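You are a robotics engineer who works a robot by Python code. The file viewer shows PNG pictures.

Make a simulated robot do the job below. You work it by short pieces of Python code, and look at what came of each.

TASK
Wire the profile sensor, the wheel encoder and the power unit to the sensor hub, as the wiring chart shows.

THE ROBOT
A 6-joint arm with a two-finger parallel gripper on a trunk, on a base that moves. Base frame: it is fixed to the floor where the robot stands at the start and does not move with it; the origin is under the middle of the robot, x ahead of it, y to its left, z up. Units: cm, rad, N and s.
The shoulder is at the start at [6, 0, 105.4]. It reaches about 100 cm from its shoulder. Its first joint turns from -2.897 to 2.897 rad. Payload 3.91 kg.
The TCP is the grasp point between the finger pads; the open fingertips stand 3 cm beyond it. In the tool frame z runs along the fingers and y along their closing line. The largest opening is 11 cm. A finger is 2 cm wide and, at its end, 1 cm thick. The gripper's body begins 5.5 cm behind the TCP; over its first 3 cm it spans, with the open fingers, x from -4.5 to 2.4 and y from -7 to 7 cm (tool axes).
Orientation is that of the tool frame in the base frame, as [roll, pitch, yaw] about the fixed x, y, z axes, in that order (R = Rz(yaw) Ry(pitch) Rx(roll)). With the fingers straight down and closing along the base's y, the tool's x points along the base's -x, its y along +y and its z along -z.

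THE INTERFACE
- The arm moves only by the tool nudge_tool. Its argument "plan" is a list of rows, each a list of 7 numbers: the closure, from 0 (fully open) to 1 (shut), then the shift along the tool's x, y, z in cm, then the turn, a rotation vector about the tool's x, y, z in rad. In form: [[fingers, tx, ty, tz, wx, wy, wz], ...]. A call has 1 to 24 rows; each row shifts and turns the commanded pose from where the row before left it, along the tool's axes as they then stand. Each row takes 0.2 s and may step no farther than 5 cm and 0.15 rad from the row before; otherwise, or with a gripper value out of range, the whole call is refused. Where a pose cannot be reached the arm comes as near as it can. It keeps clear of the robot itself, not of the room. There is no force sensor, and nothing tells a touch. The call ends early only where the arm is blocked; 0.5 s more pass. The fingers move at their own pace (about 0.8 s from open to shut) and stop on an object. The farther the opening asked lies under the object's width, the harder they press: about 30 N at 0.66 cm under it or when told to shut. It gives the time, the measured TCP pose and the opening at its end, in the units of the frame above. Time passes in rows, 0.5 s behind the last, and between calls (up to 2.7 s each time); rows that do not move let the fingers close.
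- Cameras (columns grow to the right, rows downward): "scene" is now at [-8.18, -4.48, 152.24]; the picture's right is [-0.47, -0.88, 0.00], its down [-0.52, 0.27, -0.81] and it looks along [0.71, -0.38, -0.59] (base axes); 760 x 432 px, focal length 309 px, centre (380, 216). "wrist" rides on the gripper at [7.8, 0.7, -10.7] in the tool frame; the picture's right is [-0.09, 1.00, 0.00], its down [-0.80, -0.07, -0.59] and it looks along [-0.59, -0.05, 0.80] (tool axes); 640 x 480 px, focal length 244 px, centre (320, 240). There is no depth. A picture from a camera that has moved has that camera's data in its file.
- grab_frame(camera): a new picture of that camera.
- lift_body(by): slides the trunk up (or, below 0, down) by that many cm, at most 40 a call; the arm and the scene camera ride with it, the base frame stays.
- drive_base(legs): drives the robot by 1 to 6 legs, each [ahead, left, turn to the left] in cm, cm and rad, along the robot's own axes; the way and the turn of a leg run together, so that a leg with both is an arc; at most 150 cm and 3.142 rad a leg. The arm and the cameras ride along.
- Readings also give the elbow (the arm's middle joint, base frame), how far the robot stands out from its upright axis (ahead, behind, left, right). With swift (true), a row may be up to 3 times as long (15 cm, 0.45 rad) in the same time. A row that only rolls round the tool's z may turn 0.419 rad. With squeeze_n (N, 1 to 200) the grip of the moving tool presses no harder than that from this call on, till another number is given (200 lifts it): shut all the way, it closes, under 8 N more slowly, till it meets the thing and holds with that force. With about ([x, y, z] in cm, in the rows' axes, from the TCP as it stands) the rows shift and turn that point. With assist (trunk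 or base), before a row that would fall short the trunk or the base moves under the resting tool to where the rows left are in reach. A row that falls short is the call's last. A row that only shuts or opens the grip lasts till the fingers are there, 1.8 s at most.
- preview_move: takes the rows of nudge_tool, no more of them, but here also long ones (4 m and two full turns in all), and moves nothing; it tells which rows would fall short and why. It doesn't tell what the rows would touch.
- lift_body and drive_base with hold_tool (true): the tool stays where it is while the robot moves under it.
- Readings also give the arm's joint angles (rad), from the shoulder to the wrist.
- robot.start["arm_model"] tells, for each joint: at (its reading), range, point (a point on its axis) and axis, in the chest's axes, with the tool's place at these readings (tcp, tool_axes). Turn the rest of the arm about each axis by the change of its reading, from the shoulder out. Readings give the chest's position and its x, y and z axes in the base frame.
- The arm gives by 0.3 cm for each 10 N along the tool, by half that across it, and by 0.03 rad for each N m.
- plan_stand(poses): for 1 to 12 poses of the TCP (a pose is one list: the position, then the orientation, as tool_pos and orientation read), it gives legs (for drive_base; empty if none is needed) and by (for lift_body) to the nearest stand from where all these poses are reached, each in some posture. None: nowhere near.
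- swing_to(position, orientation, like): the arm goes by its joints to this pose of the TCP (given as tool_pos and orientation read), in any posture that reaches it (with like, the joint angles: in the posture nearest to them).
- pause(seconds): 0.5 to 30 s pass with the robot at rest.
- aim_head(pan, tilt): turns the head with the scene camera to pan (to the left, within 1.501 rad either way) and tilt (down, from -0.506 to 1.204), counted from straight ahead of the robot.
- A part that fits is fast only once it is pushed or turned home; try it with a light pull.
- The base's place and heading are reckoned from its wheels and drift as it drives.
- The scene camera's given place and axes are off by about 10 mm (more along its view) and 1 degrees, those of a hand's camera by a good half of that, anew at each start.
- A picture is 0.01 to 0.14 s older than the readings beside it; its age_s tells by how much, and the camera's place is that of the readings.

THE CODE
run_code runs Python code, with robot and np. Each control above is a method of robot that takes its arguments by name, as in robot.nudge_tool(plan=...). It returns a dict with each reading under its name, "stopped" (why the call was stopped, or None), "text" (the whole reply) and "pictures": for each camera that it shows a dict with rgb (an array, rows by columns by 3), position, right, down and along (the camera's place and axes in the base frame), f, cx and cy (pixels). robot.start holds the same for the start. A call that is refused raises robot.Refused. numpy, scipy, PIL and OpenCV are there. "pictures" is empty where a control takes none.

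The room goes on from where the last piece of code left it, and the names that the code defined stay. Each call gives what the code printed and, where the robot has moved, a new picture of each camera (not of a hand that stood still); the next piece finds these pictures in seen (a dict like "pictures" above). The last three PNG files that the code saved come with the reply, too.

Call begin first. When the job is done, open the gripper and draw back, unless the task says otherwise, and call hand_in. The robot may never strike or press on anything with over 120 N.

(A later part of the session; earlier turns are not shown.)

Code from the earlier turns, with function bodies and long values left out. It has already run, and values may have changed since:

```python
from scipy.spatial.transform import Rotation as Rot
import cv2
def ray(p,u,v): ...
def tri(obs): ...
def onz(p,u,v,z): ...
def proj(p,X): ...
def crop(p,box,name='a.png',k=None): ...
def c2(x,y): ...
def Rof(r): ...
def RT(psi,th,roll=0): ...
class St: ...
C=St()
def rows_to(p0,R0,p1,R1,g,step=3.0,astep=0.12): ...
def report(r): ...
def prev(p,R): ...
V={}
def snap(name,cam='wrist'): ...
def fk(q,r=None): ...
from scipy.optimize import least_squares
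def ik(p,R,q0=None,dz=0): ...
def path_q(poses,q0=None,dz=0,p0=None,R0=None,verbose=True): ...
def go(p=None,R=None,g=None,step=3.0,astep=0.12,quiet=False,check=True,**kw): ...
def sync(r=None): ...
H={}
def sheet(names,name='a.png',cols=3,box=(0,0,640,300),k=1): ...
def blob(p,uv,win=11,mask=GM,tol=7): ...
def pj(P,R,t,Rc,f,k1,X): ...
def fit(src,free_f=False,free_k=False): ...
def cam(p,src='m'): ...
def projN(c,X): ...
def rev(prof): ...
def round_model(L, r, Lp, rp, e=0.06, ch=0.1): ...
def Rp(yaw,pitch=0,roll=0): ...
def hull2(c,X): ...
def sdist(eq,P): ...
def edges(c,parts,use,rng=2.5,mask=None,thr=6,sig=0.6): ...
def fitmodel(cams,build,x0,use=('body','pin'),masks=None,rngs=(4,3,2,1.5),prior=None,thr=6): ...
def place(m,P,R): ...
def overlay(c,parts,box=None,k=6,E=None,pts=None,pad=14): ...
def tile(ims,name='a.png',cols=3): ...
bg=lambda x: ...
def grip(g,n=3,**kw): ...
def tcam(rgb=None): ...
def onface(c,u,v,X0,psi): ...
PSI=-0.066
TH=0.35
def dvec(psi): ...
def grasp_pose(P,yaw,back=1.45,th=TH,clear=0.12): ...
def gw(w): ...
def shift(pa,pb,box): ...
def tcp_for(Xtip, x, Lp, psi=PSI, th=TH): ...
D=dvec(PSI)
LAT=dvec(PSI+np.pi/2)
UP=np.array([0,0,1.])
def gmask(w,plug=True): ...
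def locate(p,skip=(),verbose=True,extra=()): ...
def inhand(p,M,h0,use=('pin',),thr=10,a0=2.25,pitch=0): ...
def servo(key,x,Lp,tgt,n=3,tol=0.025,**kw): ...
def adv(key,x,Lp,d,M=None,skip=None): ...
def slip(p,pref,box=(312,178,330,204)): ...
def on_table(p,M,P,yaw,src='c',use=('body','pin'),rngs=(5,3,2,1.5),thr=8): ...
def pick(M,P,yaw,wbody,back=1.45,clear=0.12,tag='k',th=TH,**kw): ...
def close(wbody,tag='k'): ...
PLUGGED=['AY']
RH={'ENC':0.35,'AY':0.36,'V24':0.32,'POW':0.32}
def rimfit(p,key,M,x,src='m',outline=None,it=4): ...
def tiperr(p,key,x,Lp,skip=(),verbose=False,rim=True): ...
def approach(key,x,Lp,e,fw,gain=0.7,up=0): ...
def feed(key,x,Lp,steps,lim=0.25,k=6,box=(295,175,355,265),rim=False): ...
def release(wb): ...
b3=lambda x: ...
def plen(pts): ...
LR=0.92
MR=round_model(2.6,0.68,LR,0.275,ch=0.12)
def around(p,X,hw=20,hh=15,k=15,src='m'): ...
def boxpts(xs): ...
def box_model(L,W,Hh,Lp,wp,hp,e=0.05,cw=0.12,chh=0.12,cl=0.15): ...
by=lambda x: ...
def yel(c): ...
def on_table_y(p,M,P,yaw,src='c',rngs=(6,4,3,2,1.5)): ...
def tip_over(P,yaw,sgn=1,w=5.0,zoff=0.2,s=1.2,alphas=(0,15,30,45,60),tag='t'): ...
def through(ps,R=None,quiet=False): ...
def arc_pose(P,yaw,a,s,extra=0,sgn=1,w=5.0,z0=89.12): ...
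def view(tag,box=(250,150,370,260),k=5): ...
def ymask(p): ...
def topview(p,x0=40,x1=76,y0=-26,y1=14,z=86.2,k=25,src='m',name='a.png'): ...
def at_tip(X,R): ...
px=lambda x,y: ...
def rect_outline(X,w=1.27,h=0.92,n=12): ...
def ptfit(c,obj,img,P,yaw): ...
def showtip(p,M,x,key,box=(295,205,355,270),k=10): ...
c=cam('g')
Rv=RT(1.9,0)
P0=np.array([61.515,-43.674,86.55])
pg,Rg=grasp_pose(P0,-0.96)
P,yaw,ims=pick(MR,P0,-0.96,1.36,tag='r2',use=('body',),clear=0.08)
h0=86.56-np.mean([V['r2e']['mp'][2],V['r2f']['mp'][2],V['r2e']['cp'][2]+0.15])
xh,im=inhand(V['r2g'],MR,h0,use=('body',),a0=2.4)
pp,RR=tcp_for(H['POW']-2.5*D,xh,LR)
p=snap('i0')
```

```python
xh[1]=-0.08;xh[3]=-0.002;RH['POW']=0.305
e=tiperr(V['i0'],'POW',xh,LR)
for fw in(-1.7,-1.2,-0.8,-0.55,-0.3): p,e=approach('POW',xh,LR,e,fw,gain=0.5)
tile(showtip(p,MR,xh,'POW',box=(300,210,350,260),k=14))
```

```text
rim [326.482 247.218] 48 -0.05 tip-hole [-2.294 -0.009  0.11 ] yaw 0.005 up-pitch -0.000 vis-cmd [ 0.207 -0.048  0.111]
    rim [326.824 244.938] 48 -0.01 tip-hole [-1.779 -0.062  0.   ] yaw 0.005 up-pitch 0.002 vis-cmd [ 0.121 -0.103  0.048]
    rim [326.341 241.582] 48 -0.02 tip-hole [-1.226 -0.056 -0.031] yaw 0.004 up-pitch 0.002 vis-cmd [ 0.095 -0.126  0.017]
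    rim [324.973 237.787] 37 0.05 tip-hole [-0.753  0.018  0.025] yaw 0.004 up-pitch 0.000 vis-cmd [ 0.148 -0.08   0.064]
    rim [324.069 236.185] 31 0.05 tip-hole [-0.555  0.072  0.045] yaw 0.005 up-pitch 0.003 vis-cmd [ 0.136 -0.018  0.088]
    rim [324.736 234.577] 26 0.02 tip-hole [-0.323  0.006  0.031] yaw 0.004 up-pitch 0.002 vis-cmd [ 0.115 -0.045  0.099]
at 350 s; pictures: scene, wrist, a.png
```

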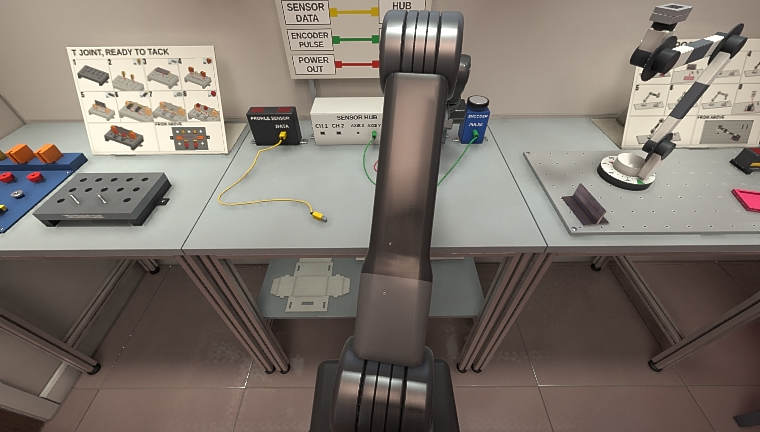

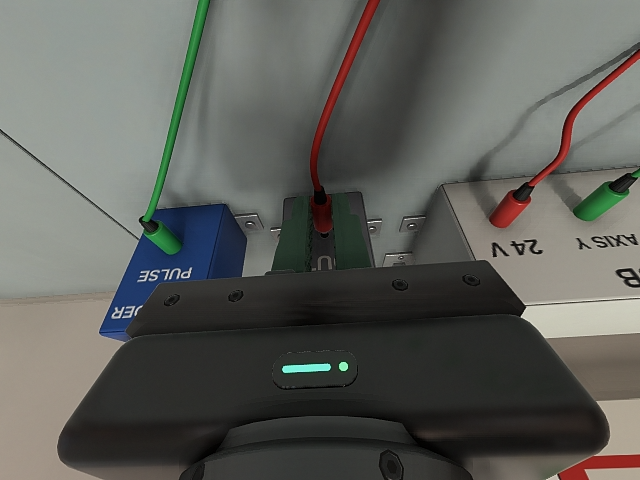

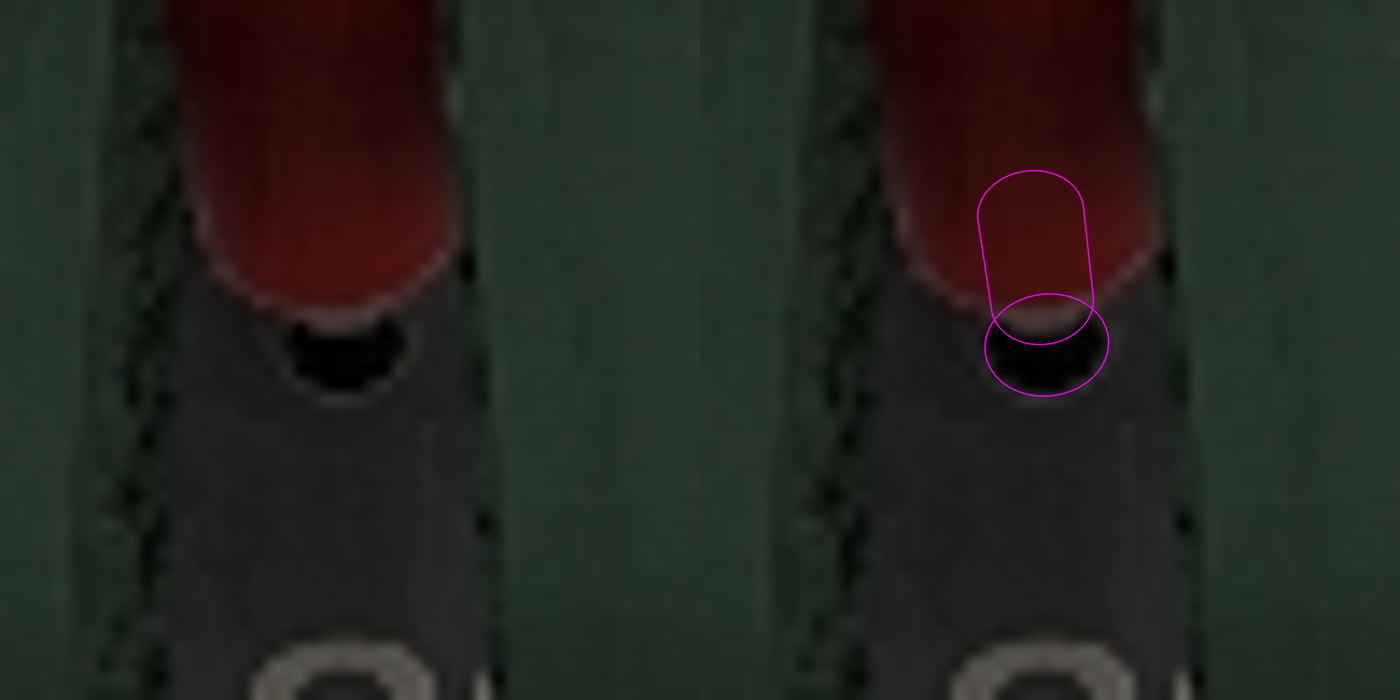

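```python
def rectify(c,X,hw,hh,k=20):
    us=np.arange(-hw*k,hw*k+1)/k;vs=np.arange(-hh*k,hh*k+1)/k;Pw=X+us[None,:,None]*LAT+vs[:,None,None]*UP
    U=(projN(c,Pw)-0.5).astype(np.float32);return cv2.remap(cv2.cvtColor(c['rgb'],cv2.COLOR_RGB2GRAY).astype(np.float32),U[...,0],U[...,1],cv2.INTER_CUBIC)
LM={}
def setlm(p,uvs):
    LM.clear();c=cam(p,'v')
    for i,uv in enumerate(uvs):
        X=onface(c,*uv,H['V24'],PSI);H['L%d'%i]=X;LM['L%d'%i]=rectify(c,X,1.6,0.75)
_loc=locate
def locate(p,skip=(),verbose=True,extra=()):
    c=cam(p);ex=list(extra)
    for k,T in LM.items():
        res=cv2.matchTemplate(rectify(c,H[k],2.1,1.25),T,cv2.TM_CCOEFF_NORMED);j,i=np.unravel_index(res.argmax(),res.shape)
        if res.max()>0.8 and 0<i<20 and 0<j<20:
            f=lambda a,b,c:(a-c)/(2*(a-2*b+c));du=(i-10+f(*res[j,i-1:i+2]))/20;dv=(j-10+f(*res[j-1:j+2,i]))/20
            ex.append((k,projN(c,H[k]+du*LAT+dv*UP)))
    return _loc(p,skip,verbose,ex)
setlm(V['s'],[(165,274),(517,247)])
p,e=feed('POW',xh,LR,[[0.28,0.01,-0.01],0.2,0.2,0.2,0.2],lim=0.3)
```

```text
tip-hole [ 0.008  0.02  -0.013] yaw 0.005 up-pitch 0.000 vis-cmd [ 0.171 -0.047  0.072]
      slip [ 0.06  -0.141] w 1.23
tip-hole [ 0.087 -0.02  -0.001] yaw 0.004 up-pitch 0.002 vis-cmd [ 0.044 -0.083  0.076]
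      slip [ 0.05  -0.182] w 1.23
tip-hole [ 0.202 -0.022 -0.002] yaw 0.003 up-pitch -0.003 vis-cmd [-0.027 -0.079  0.093]
      slip [ 0.045 -0.185] w 1.23
tip-hole [ 0.323 -0.012 -0.003] yaw 0.002 up-pitch -0.000 vis-cmd [-0.113 -0.062  0.084]
      slip [ 0.019 -0.16 ] w 1.23
tip-hole [ 0.456 -0.003 -0.002] yaw 0.001 up-pitch -0.008 vis-cmd [-0.16  -0.049  0.11 ]
      slip [ 0.022 -0.037] w 1.23
at 352 s; pictures: scene, wrist, a.png
```

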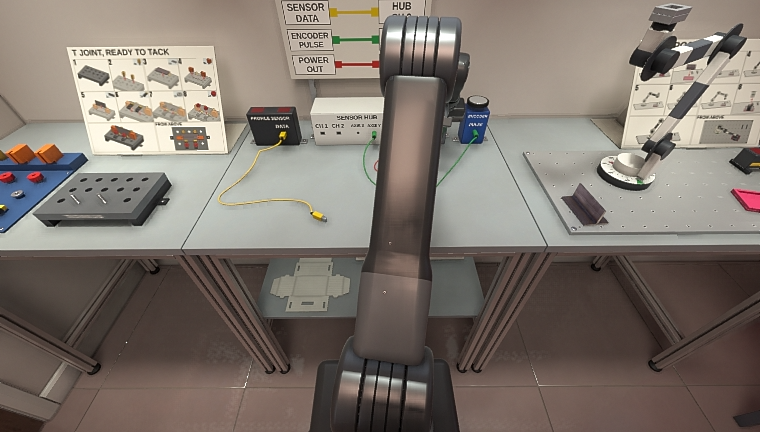

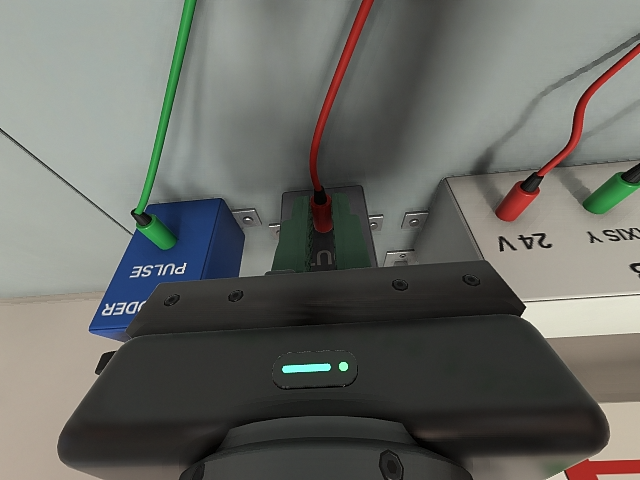

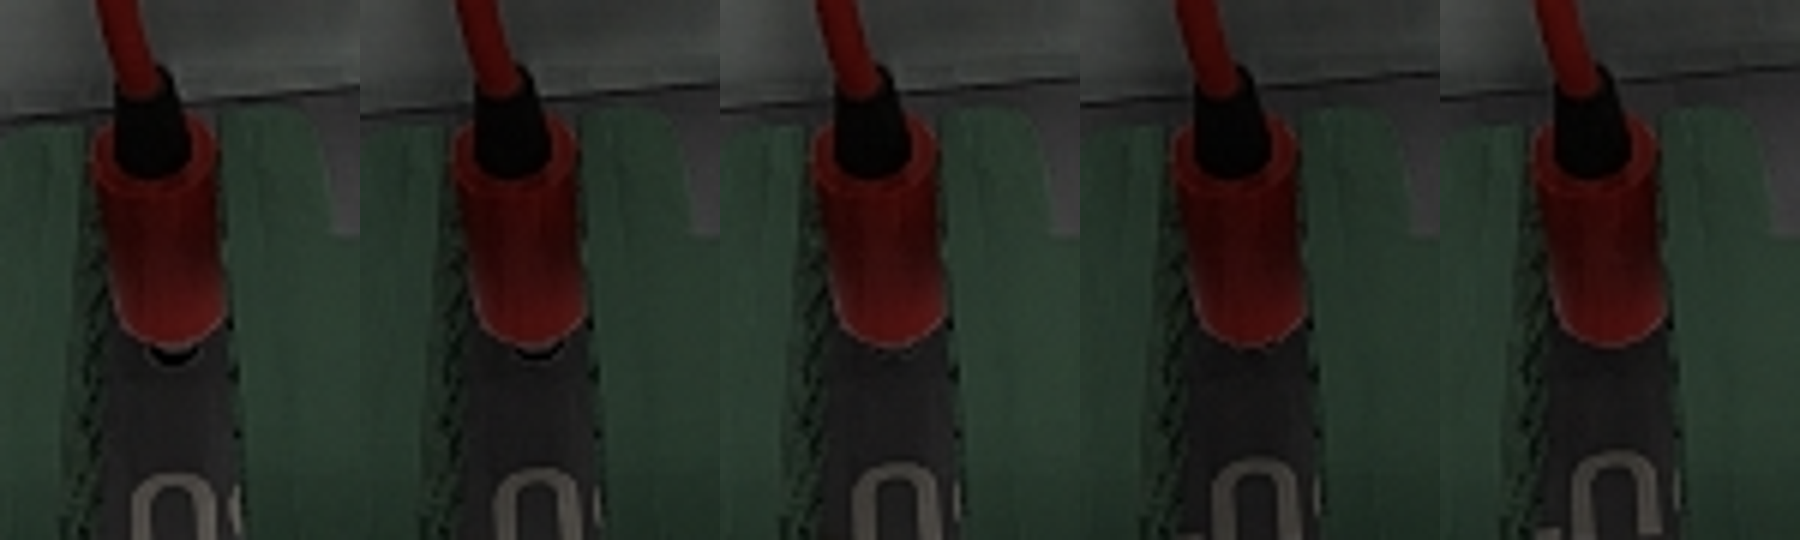

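```python
p,e=feed('POW',xh,LR,[0.2,0.2,0.15,0.15,0.15,0.15,0.15],lim=0.45)
```

```text
tip-hole [ 0.577 -0.006 -0.001] yaw 0.001 up-pitch -0.010 vis-cmd [-0.232 -0.054  0.12 ]
      slip [ 0.005 -0.285] w 1.23
tip-hole [ 0.81  -0.032  0.   ] yaw 0.004 up-pitch -0.008 vis-cmd [-0.204 -0.093  0.115]
      slip [0.005 0.004] w 1.23
tip-hole [ 0.985  0.001 -0.001] yaw 0.001 up-pitch -0.008 vis-cmd [-0.179 -0.044  0.113]
      slip [ 0.031 -0.066] w 1.23
tip-hole [ 0.985 -0.    -0.004] yaw 0.000 up-pitch -0.012 vis-cmd [-0.318 -0.045  0.124]
      slip [ 0.04  -0.083] w 1.23
tip-hole [ 0.987  0.001 -0.005] yaw 0.000 up-pitch -0.014 vis-cmd [-0.46  -0.045  0.13 ]
      slip [ 0.032 -0.067] w 1.23
at 354 s; pictures: scene, wrist, a.png
```

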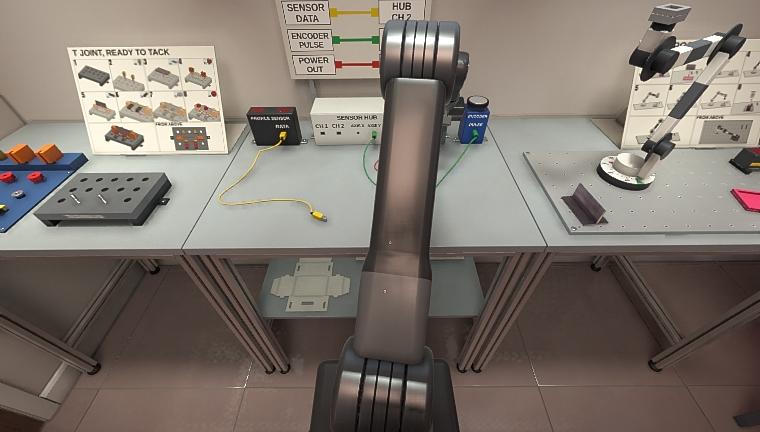

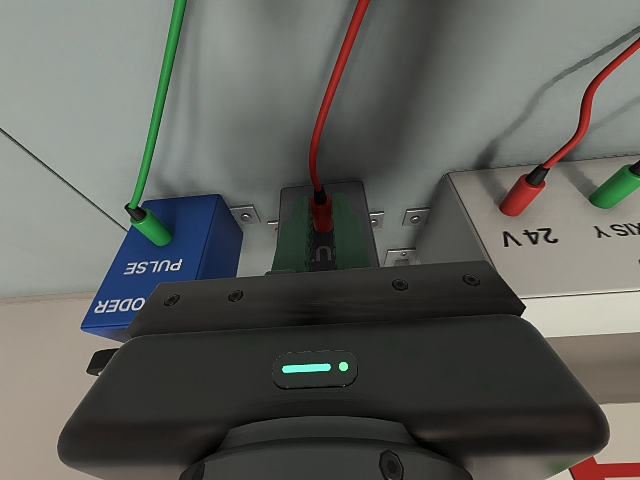

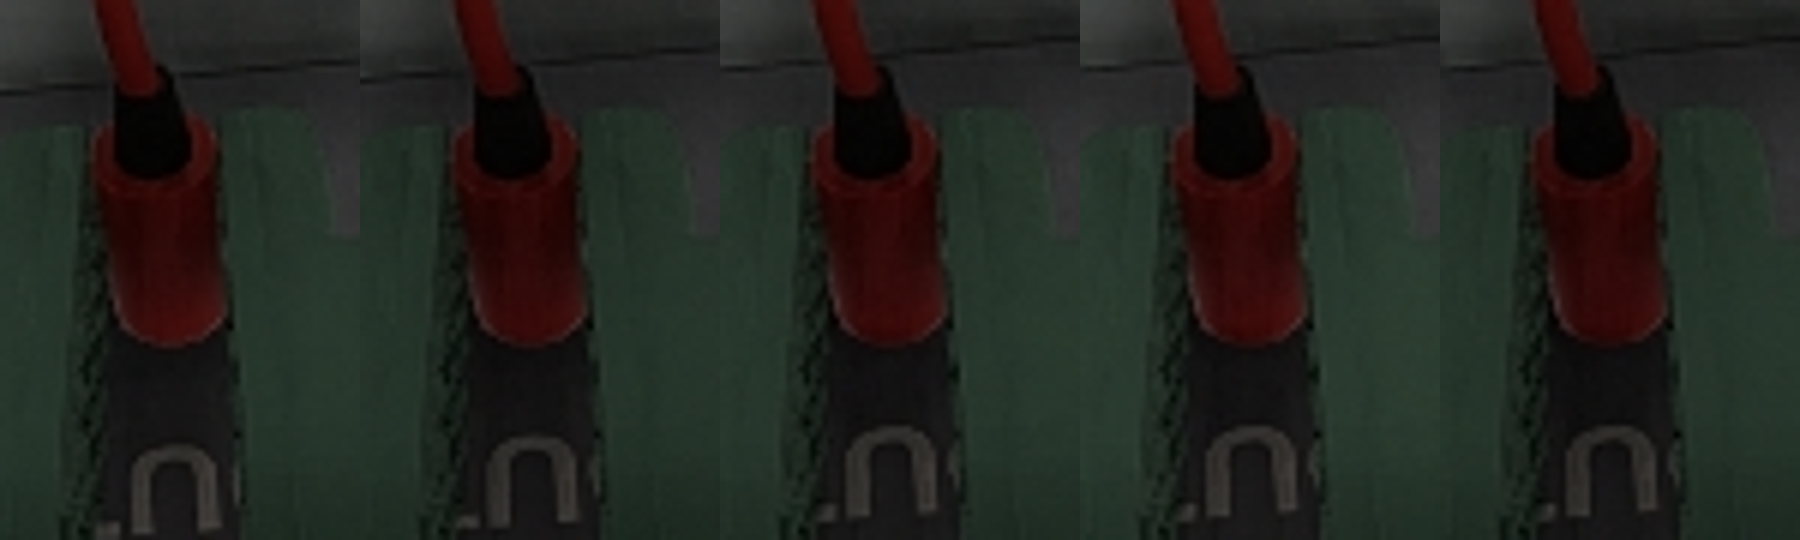

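```python
p,e=feed('POW',xh,LR,[-0.55,-0.17,0.55,-0.35],lim=1)
release(1.36);PLUGGED.append('POW');LM.clear()
go([62,-38,102],RT(PSI,0.25),g=0.0)
go([54,-8,102],RT(PSI,0.0));p=snap('ov4');topview(p,x0=38,x1=74,y0=-34,y1=16,k=24,name='b.png',src='m')
```

```text
tip-hole [ 0.986  0.002 -0.   ] yaw -0.001 up-pitch -0.006 vis-cmd [ 0.066 -0.035  0.106]
      slip [-0.013  0.002] w 1.23
tip-hole [ 0.995 -0.008  0.006] yaw 0.001 up-pitch 0.003 vis-cmd [ 0.221 -0.053  0.081]
      slip [ 0.002 -0.022] w 1.23
tip-hole [ 0.989  0.006 -0.001] yaw -0.000 up-pitch -0.008 vis-cmd [-0.305 -0.037  0.113]
      slip [ 0.009 -0.042] w 1.23
tip-hole [0.994 0.003 0.002] yaw -0.000 up-pitch -0.003 vis-cmd [ 0.036 -0.036  0.098]
      slip [ 0.004 -0.022] w 1.23
t 357.7 pos [ 74.46 -48.56  93.08] meas-cmd [ 0.024 -0.029  0.077] [ 0.002 -0.001 -0.001] w 1.64 q [0.168, 0.93, 0.0, 0.845, 0.072, 1.019, -0.192] 
t 358.7 pos [ 74.43 -48.57  93.09] meas-cmd [-0.006 -0.039  0.087] [ 0.004 -0.    -0.   ] w 2.66 q [0.168, 0.93, 0.0, 0.845, 0.072, 1.021, -0.192] 
t 361.2 pos [ 71.3  -48.49  98.22] meas-cmd [ 0.057 -0.17   0.117] [ 0.004 -0.    -0.   ] w 2.66 q [0.178, 0.815, 0.0, 0.908, 0.073, 1.072, -0.201] 
t 362.7 pos [ 62.14 -38.14 102.02] meas-cmd [ 0.14 -0.14  0.02] [-0.005 -0.001  0.003] w 10.99 q [0.019, 0.564, 0.0, 1.22, 0.002, 1.107, -0.016] 
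t 365.9 pos [ 54.02  -7.98 101.99] meas-cmd [ 0.02  0.02 -0.01] [-0.003  0.    -0.002] w 10.99 q [-0.552, 0.548, 0.0, 1.225, -0.002, 1.368, 0.56]
at 366 s; pictures: scene, wrist, a.png, b.png
```

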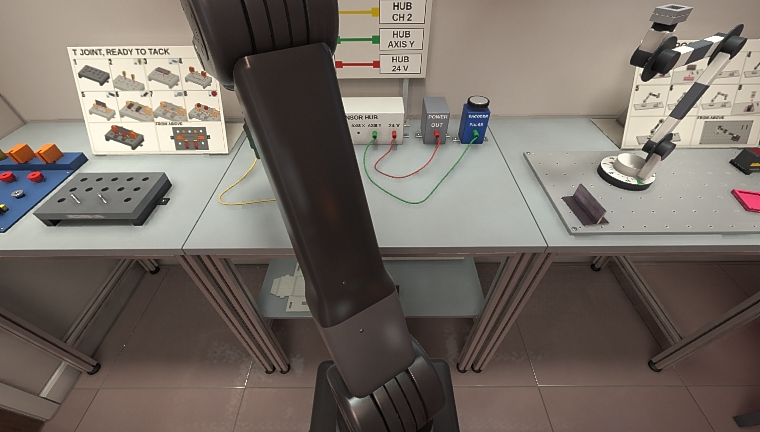

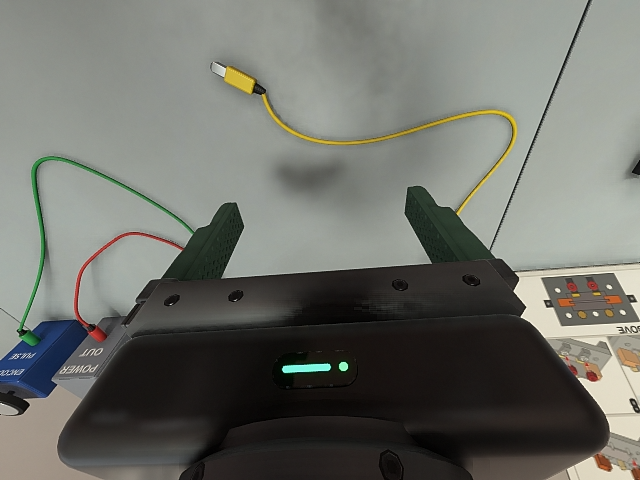

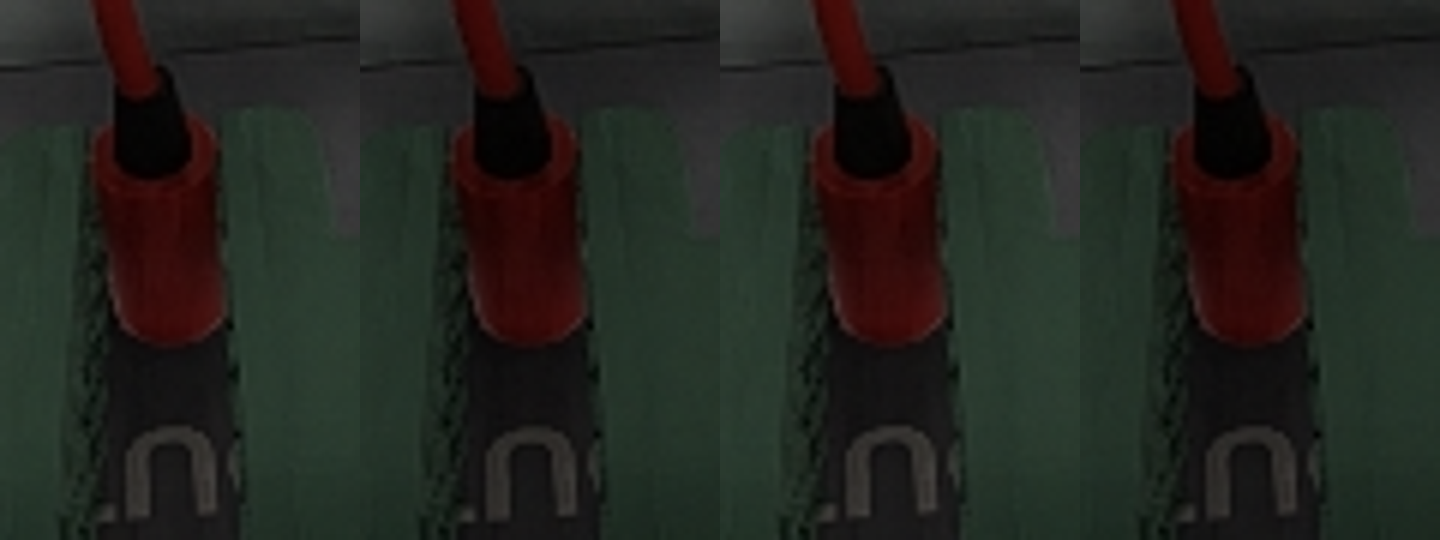

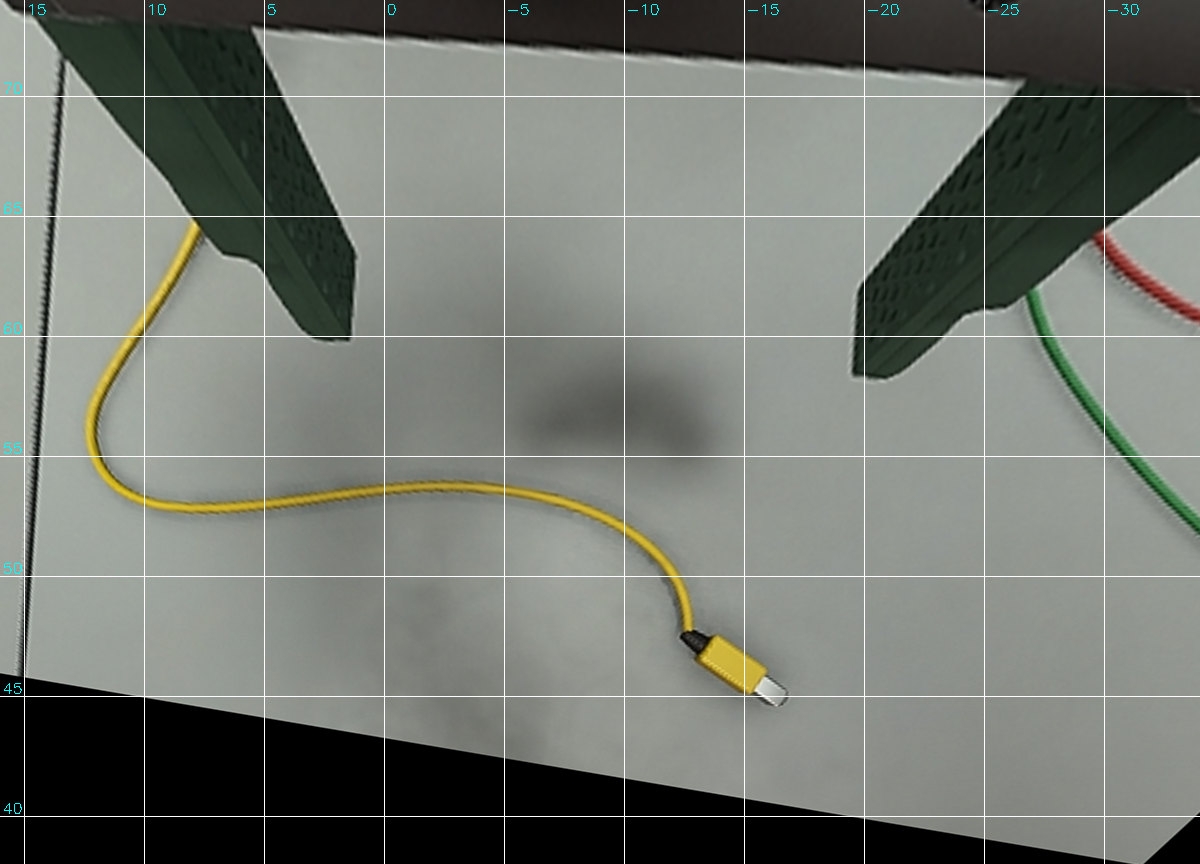

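```python
Rc_=RT(-1.8,0);q=np.array([53.3,-6.5,89.16])+0.08*Rc_[:,1]
go(q+[0,0,6],Rc_,g=gw(2.2),step=2,quiet=True);go(q+[0,0,1.2],Rc_,step=1.5,quiet=True);go(q,Rc_,step=0.4);ims=[view('ca',box=(260,130,380,270))]
grip(gw(0.8),2);grip(gw(0.15),4);ims.append(view('cb',box=(260,130,380,270)))
go(q+[0,0,3],step=0.7);ims.append(view('cc',box=(260,130,380,270)));tile(ims)
```

```text
t 371.7 pos [53.46 -6.59 89.2 ] meas-cmd [ 0.082 -0.072  0.04 ] [-0.004  0.006 -0.001] w 2.24 q [-0.581, 0.689, 0.0, 1.395, 0.0, 1.061, 2.323] 
t 372.4 pos [53.41 -6.6  89.21] meas-cmd [ 0.032 -0.082  0.05 ] [-0.005 -0.005  0.   ] w 0.87 q [-0.583, 0.686, 0.0, 1.401, -0.007, 1.051, 2.328] 
t 373.8 pos [53.41 -6.63 89.22] meas-cmd [ 0.032 -0.112  0.06 ] [-0.    -0.001  0.   ] w 0.32 q [-0.581, 0.686, 0.0, 1.401, -0.002, 1.051, 2.323] 
t 375.1 pos [53.27 -6.61 92.2 ] meas-cmd [-0.108 -0.092  0.04 ] [-0.001 -0.003  0.   ] w 0.32 q [-0.581, 0.644, 0.0, 1.37, -0.002, 1.122, 2.323]
at 375 s; pictures: scene, wrist, a.png
```

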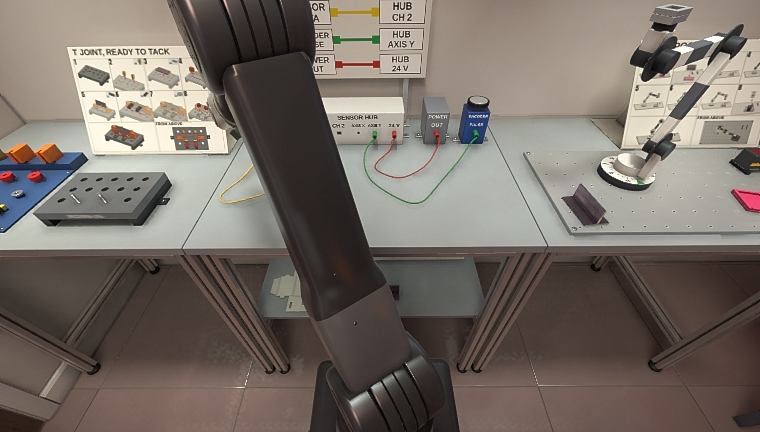

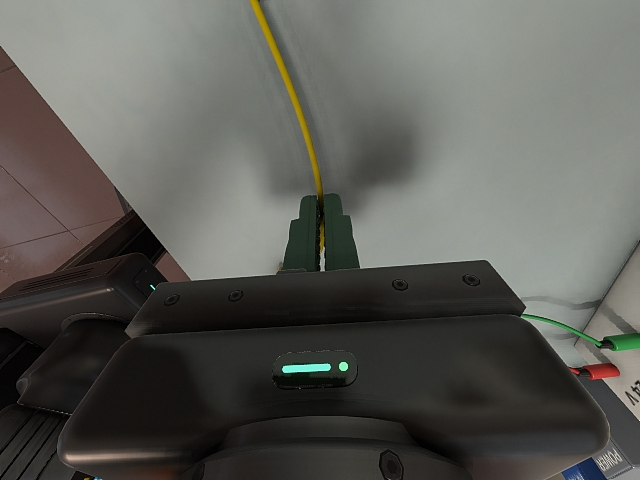

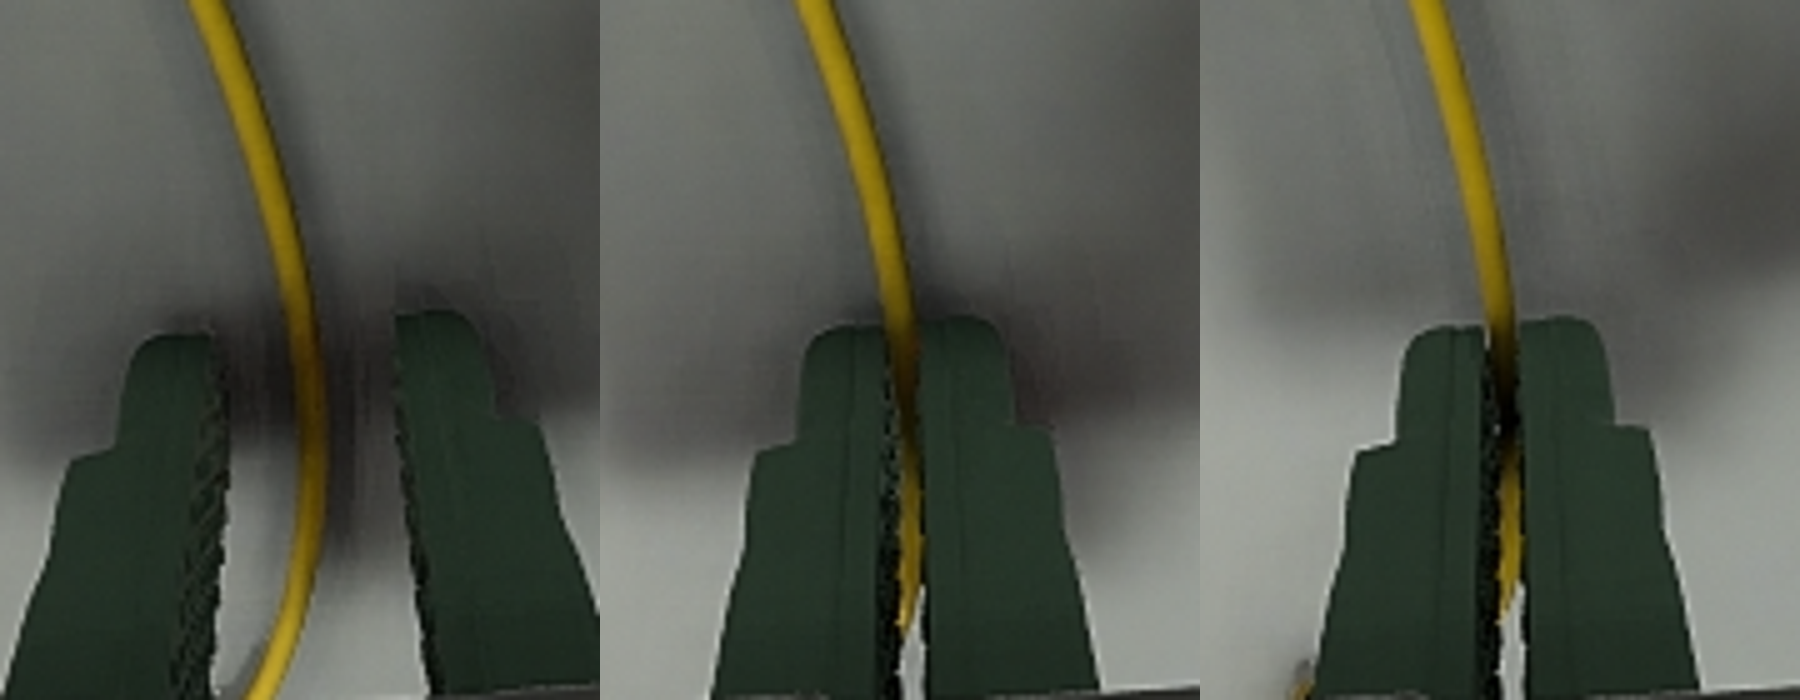

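```python
R2_=Rot.from_rotvec([0,-0.3,0]).as_matrix()@RT(-1.6,0.25)
ps=[([53,-8,97],Rc_),([54,-9,102.5],Rc_),(at_tip([59,-9,100.5],R2_),R2_)];path_q(ps)
for P_,R_ in ps:go(P_,R_,step=0.7,astep=0.05)
r=robot.pause(seconds=2);p=snap('h3');crop(p,(220,100,390,220),'a.png',9)
```

```text
end q [-0.64   0.57   1.27  -0.394  1.222  2.341] margin [2.223 1.447 1.194 2.468 0.633 0.661] min|q5| 1.18 res 0.0
t 377.3 pos [53.14 -8.19 97.17] meas-cmd [ 0.14 -0.19  0.17] [-0.    -0.001  0.   ] w 0.32 q [-0.559, 0.572, 0.0, 1.333, -0.002, 1.232, 2.299] 
t 379.8 pos [ 53.95  -9.1  102.6 ] meas-cmd [-0.05 -0.1   0.1 ] [-0.001 -0.003  0.   ] w 0.32 q [-0.534, 0.532, 0.0, 1.234, -0.002, 1.374, 2.276] 
t 382.2 pos [ 58.08  -8.15 103.33] meas-cmd [-0.082  0.108  0.047] [-0.002  0.004  0.003] w 0.29 q [-0.637, 0.565, 0.0, 1.272, -0.393, 1.223, 2.334] 
a.png (220, 100, 390, 220) x 9
at 384 s; pictures: scene, wrist, a.png
```

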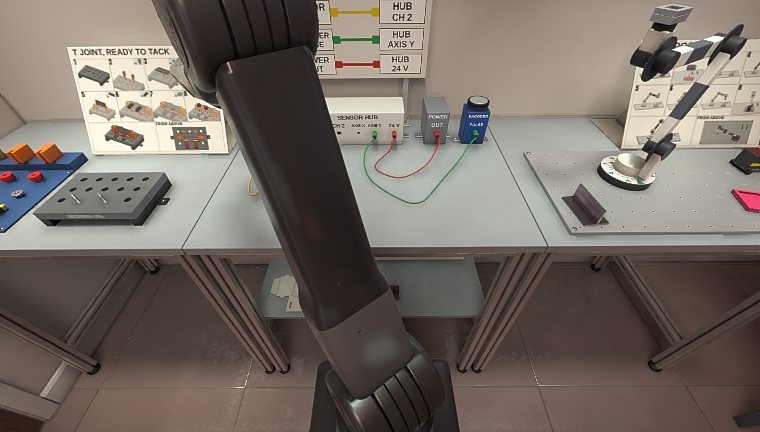

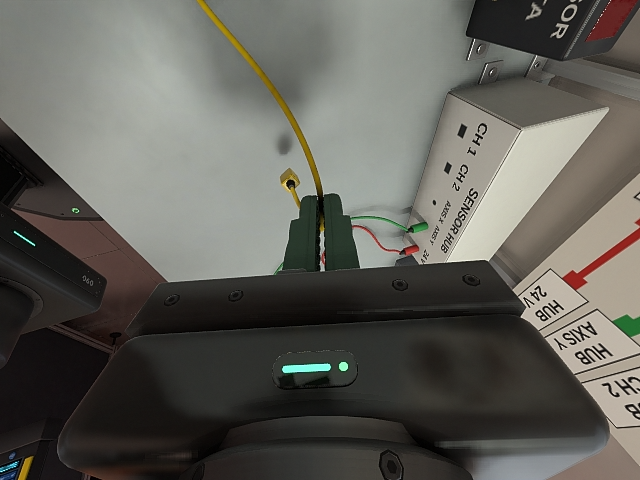

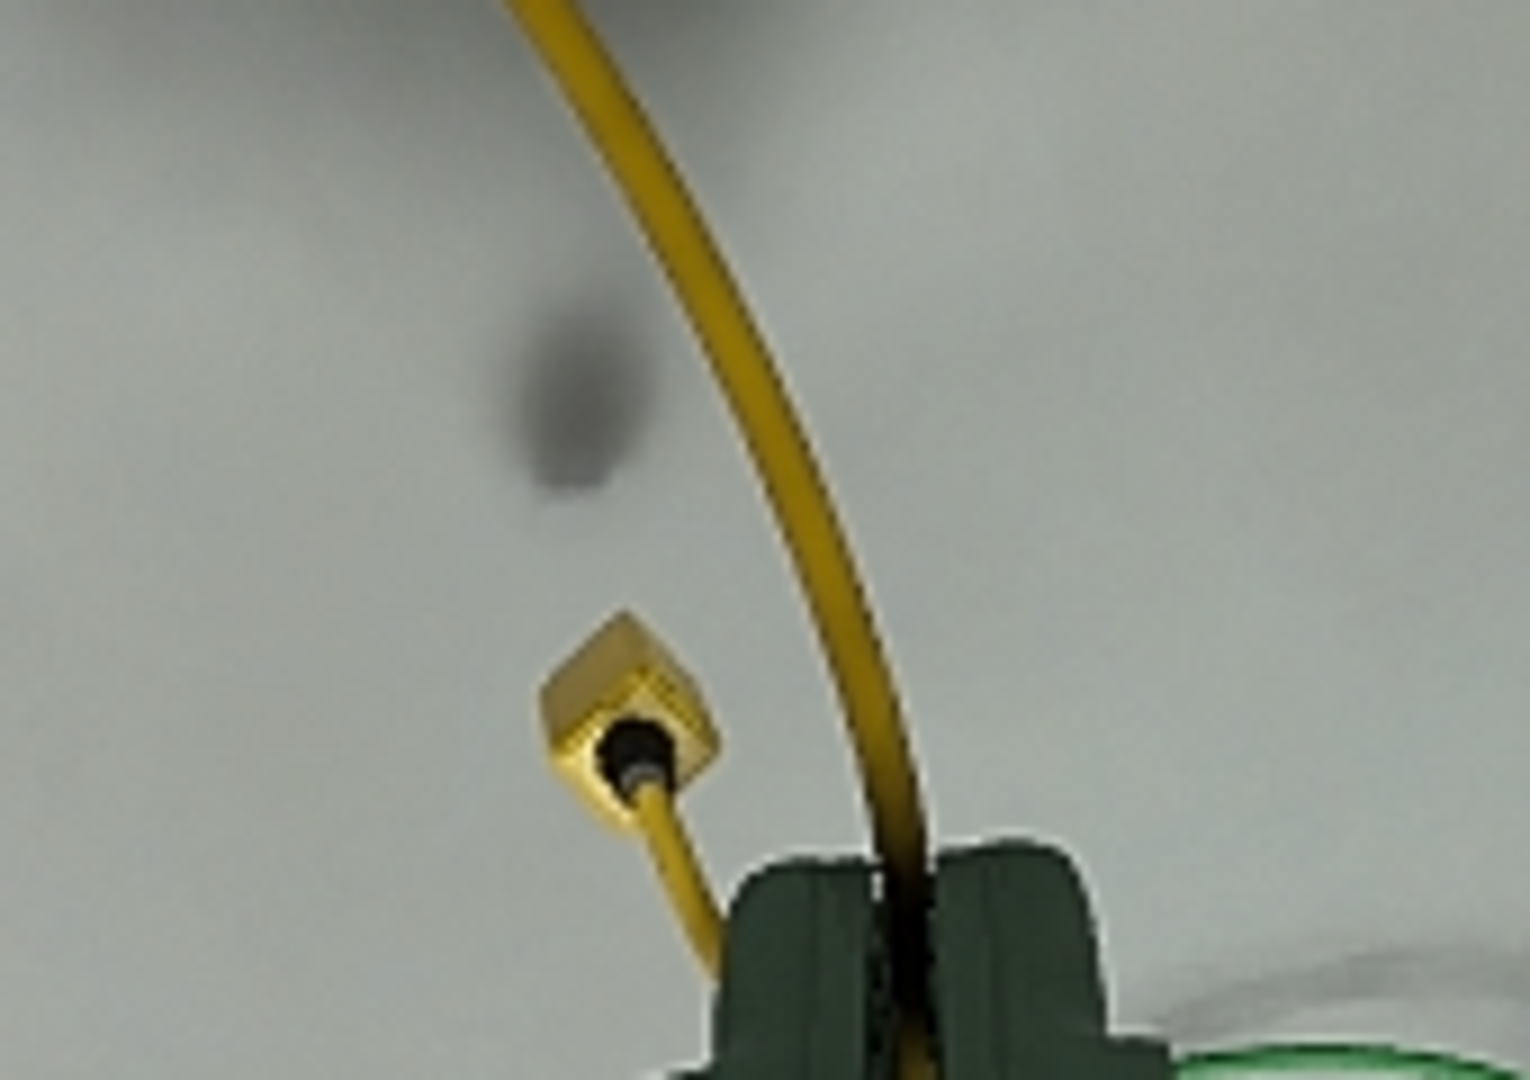

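```python
R3_=Rot.from_rotvec([0,-0.45,0]).as_matrix()@RT(-1.6,0.6)
ps=[(at_tip([59,-9,100.5],R3_),R3_)];path_q(ps)
for P_,R_ in ps:go(P_,R_,step=0.7,astep=0.04)
r=robot.pause(seconds=2);p=snap('h4');crop(p,(210,80,380,220),'a.png',9)
```

```text
end q [-0.745  0.664  1.294 -0.732  1.371  2.651] margin [2.117 1.395 1.247 2.13  0.636 0.351] min|q5| 1.25 res 0.0
t 386.7 pos [ 57.97  -7.26 102.84] meas-cmd [0.002 0.047 0.089] [-0.003 -0.002 -0.004] w 0.29 q [-0.742, 0.661, 0.0, 1.297, -0.735, 1.37, 2.651] 
a.png (210, 80, 380, 220) x 9
at 389 s; pictures: scene, wrist, a.png
```

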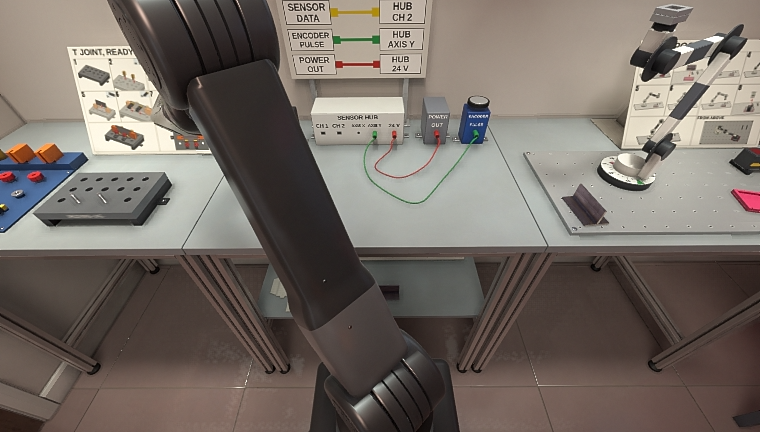

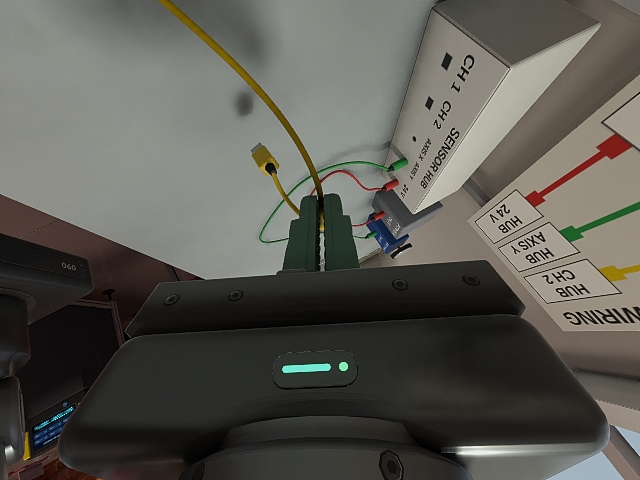

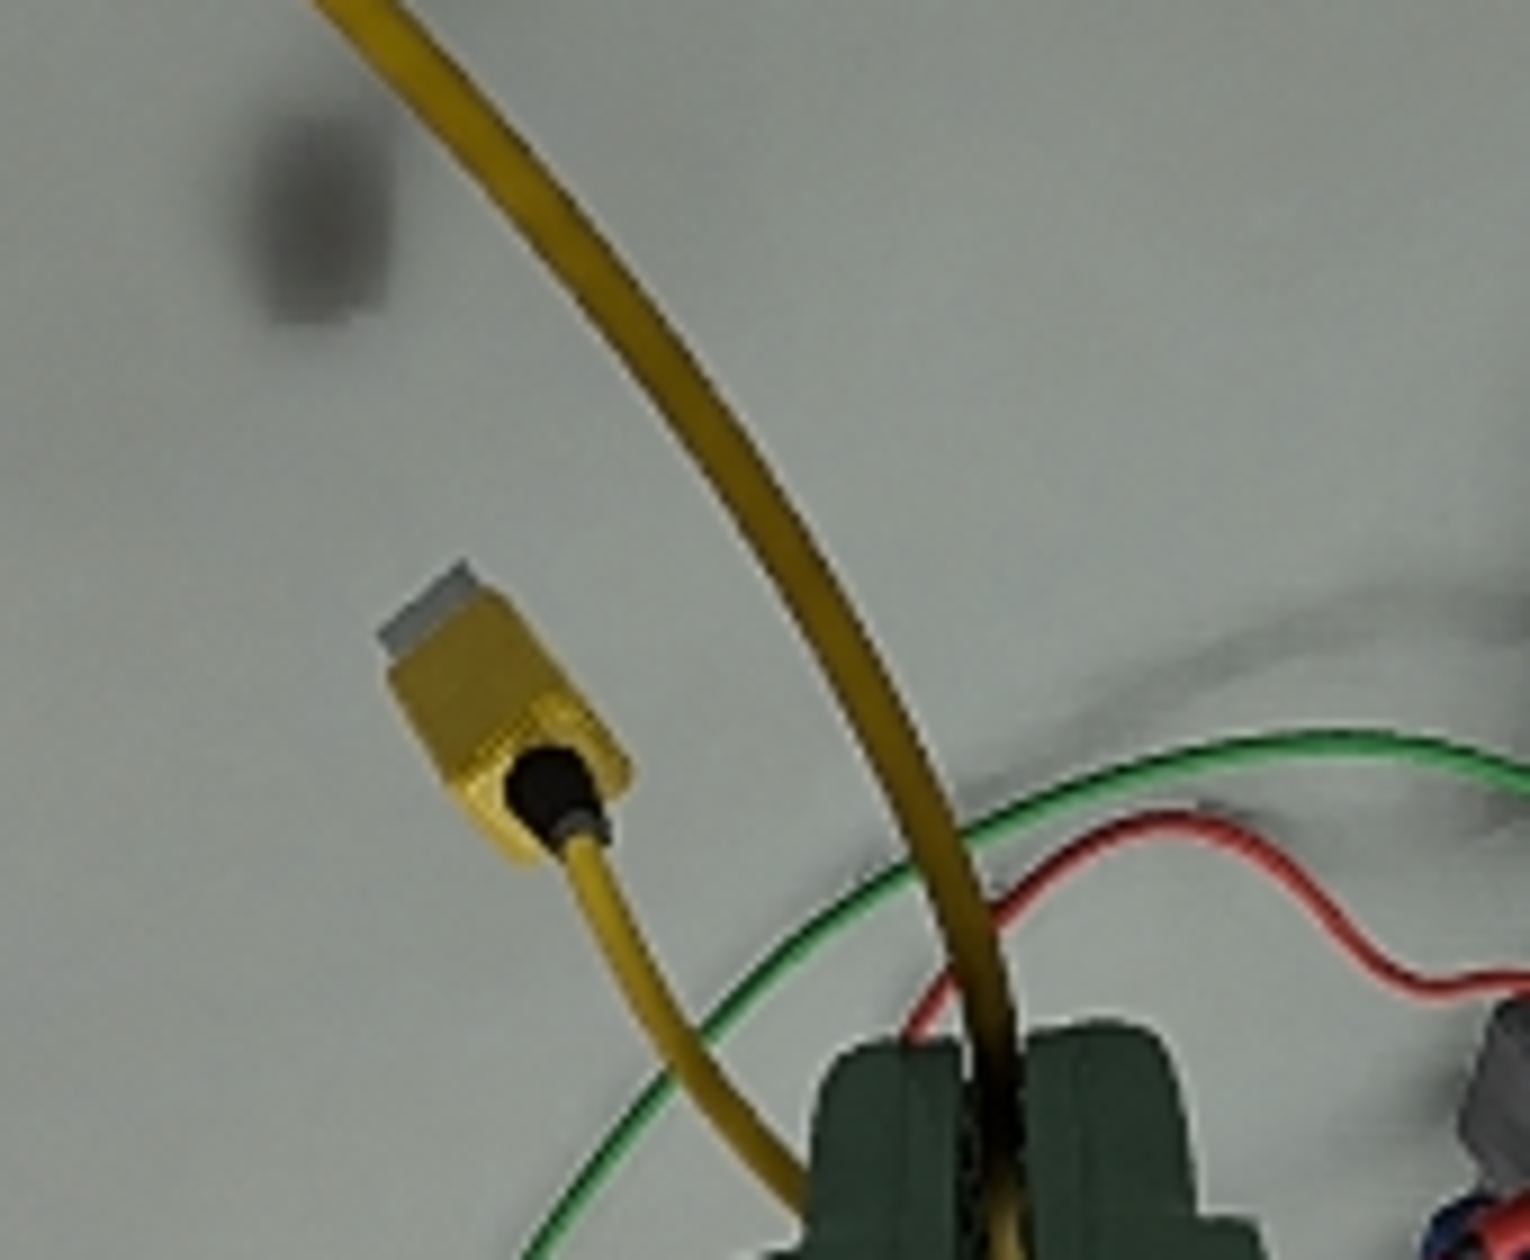

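```python
c=cam('h4');px=lambda x,y:(210+x/9,80+y/9)
obj=np.array([[0,.6,.7],[0,.6,-.7],[-2.5,.6,.7],[-2.5,.6,-.7],[-2.5,-.6,.7],[-2.5,-.6,-.7],[1.2,.4,.57],[1.2,.4,-.57],[-3.55,0,0]])
img=np.array([px(492,588),px(388,680),px(560,692),px(455,790),px(632,778),px(527,865),px(467,560),px(378,635),px(582,828)])
best=None
for sz in(1,-1):
  for yw in np.arange(0,6.28,0.8):
    f=lambda x:(projN(c,(obj*[1,1,sz])@Rot.from_rotvec(x[3:]).as_matrix().T+x[:3])-img).ravel()
    so=least_squares(f,np.r_[58,-12,90,Rot.from_matrix(Rp(yw,1.4)).as_rotvec()])
    if best is None or so.cost<best[0]:best=(so.cost,sz,so.x)
print(best);Rh=Rot.from_rotvec(best[2][3:]).as_matrix();tipw=best[2][:3]+1.37*Rh[:,0];print(Rh,'tip',tipw)
```

```text
(np.float64(1.0075624941323473), 1, array([ 57.563, -12.953,  90.607,  -0.452,   1.593,  -0.091]))
[[-0.007 -0.23   0.973]
 [-0.339  0.916  0.214]
 [-0.941 -0.328 -0.084]] tip [ 57.553 -13.417  89.318]
at 389 s; pictures: none, as the robot has not moved
```

```python
nv=np.array([-0.24,0.97,0]);T0=np.array([59.0,-16.5,85.95]);off=np.array([1.45,4.4,0]);side=off-nv*(off@nv);print(off@nv,side)
ps=[(at_tip(T0+off+[0,0,12.5],R3_),R3_),(at_tip(T0+off+[0,0,11.0],R3_),R3_)]+[(at_tip(T0+side*f+nv*a+[0,0,h],R3_),R3_) for a,h,f in((5.5,9.9,0.9),(7.3,8.4,0.8),(9.0,6.6,0.7))]
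path_q(ps);ims=[]
for i,(P_,R_) in enumerate(ps):
    go(P_,R_,step=0.5);ims.append(view('l%d'%i,box=(220,110,380,260),k=4))
tile(ims)
```

```text
3.9200000000000004 [2.391 0.598 0.   ]
end q [-0.771  0.763  1.374 -0.756  1.255  2.793] margin [2.092 1.297 1.279 2.098 0.678 0.209] min|q5| 1.26 res 0.0
t 390.9 pos [ 59.44 -10.41 100.83] meas-cmd [ 0.022 -0.003  0.129] [-0.001 -0.003 -0.001] w 0.29 q [-0.681, 0.668, 0.0, 1.347, -0.761, 1.288, 2.649] 
t 392.1 pos [ 59.39 -10.45  99.31] meas-cmd [-0.028 -0.043  0.109] [-0.005 -0.002 -0.001] w 0.29 q [-0.681, 0.686, 0.0, 1.368, -0.768, 1.262, 2.676] 
t 393.4 pos [58.79 -8.87 98.18] meas-cmd [-0.009  0.064  0.079] [-0.005 -0.003 -0.001] w 0.29 q [-0.71, 0.705, 0.0, 1.368, -0.764, 1.265, 2.71] 
t 394.7 pos [58.18 -7.24 96.73] meas-cmd [0.052 0.008 0.129] [-0.003 -0.001 -0.001] w 0.29 q [-0.74, 0.73, 0.0, 1.374, -0.763, 1.264, 2.751] 
t 396.1 pos [57.47 -5.73 94.95] meas-cmd [-0.011 -0.072  0.149] [-0.004 -0.002 -0.002] w 0.29 q [-0.77, 0.757, 0.0, 1.381, -0.761, 1.253, 2.796]
at 396 s; pictures: scene, wrist, a.png
```

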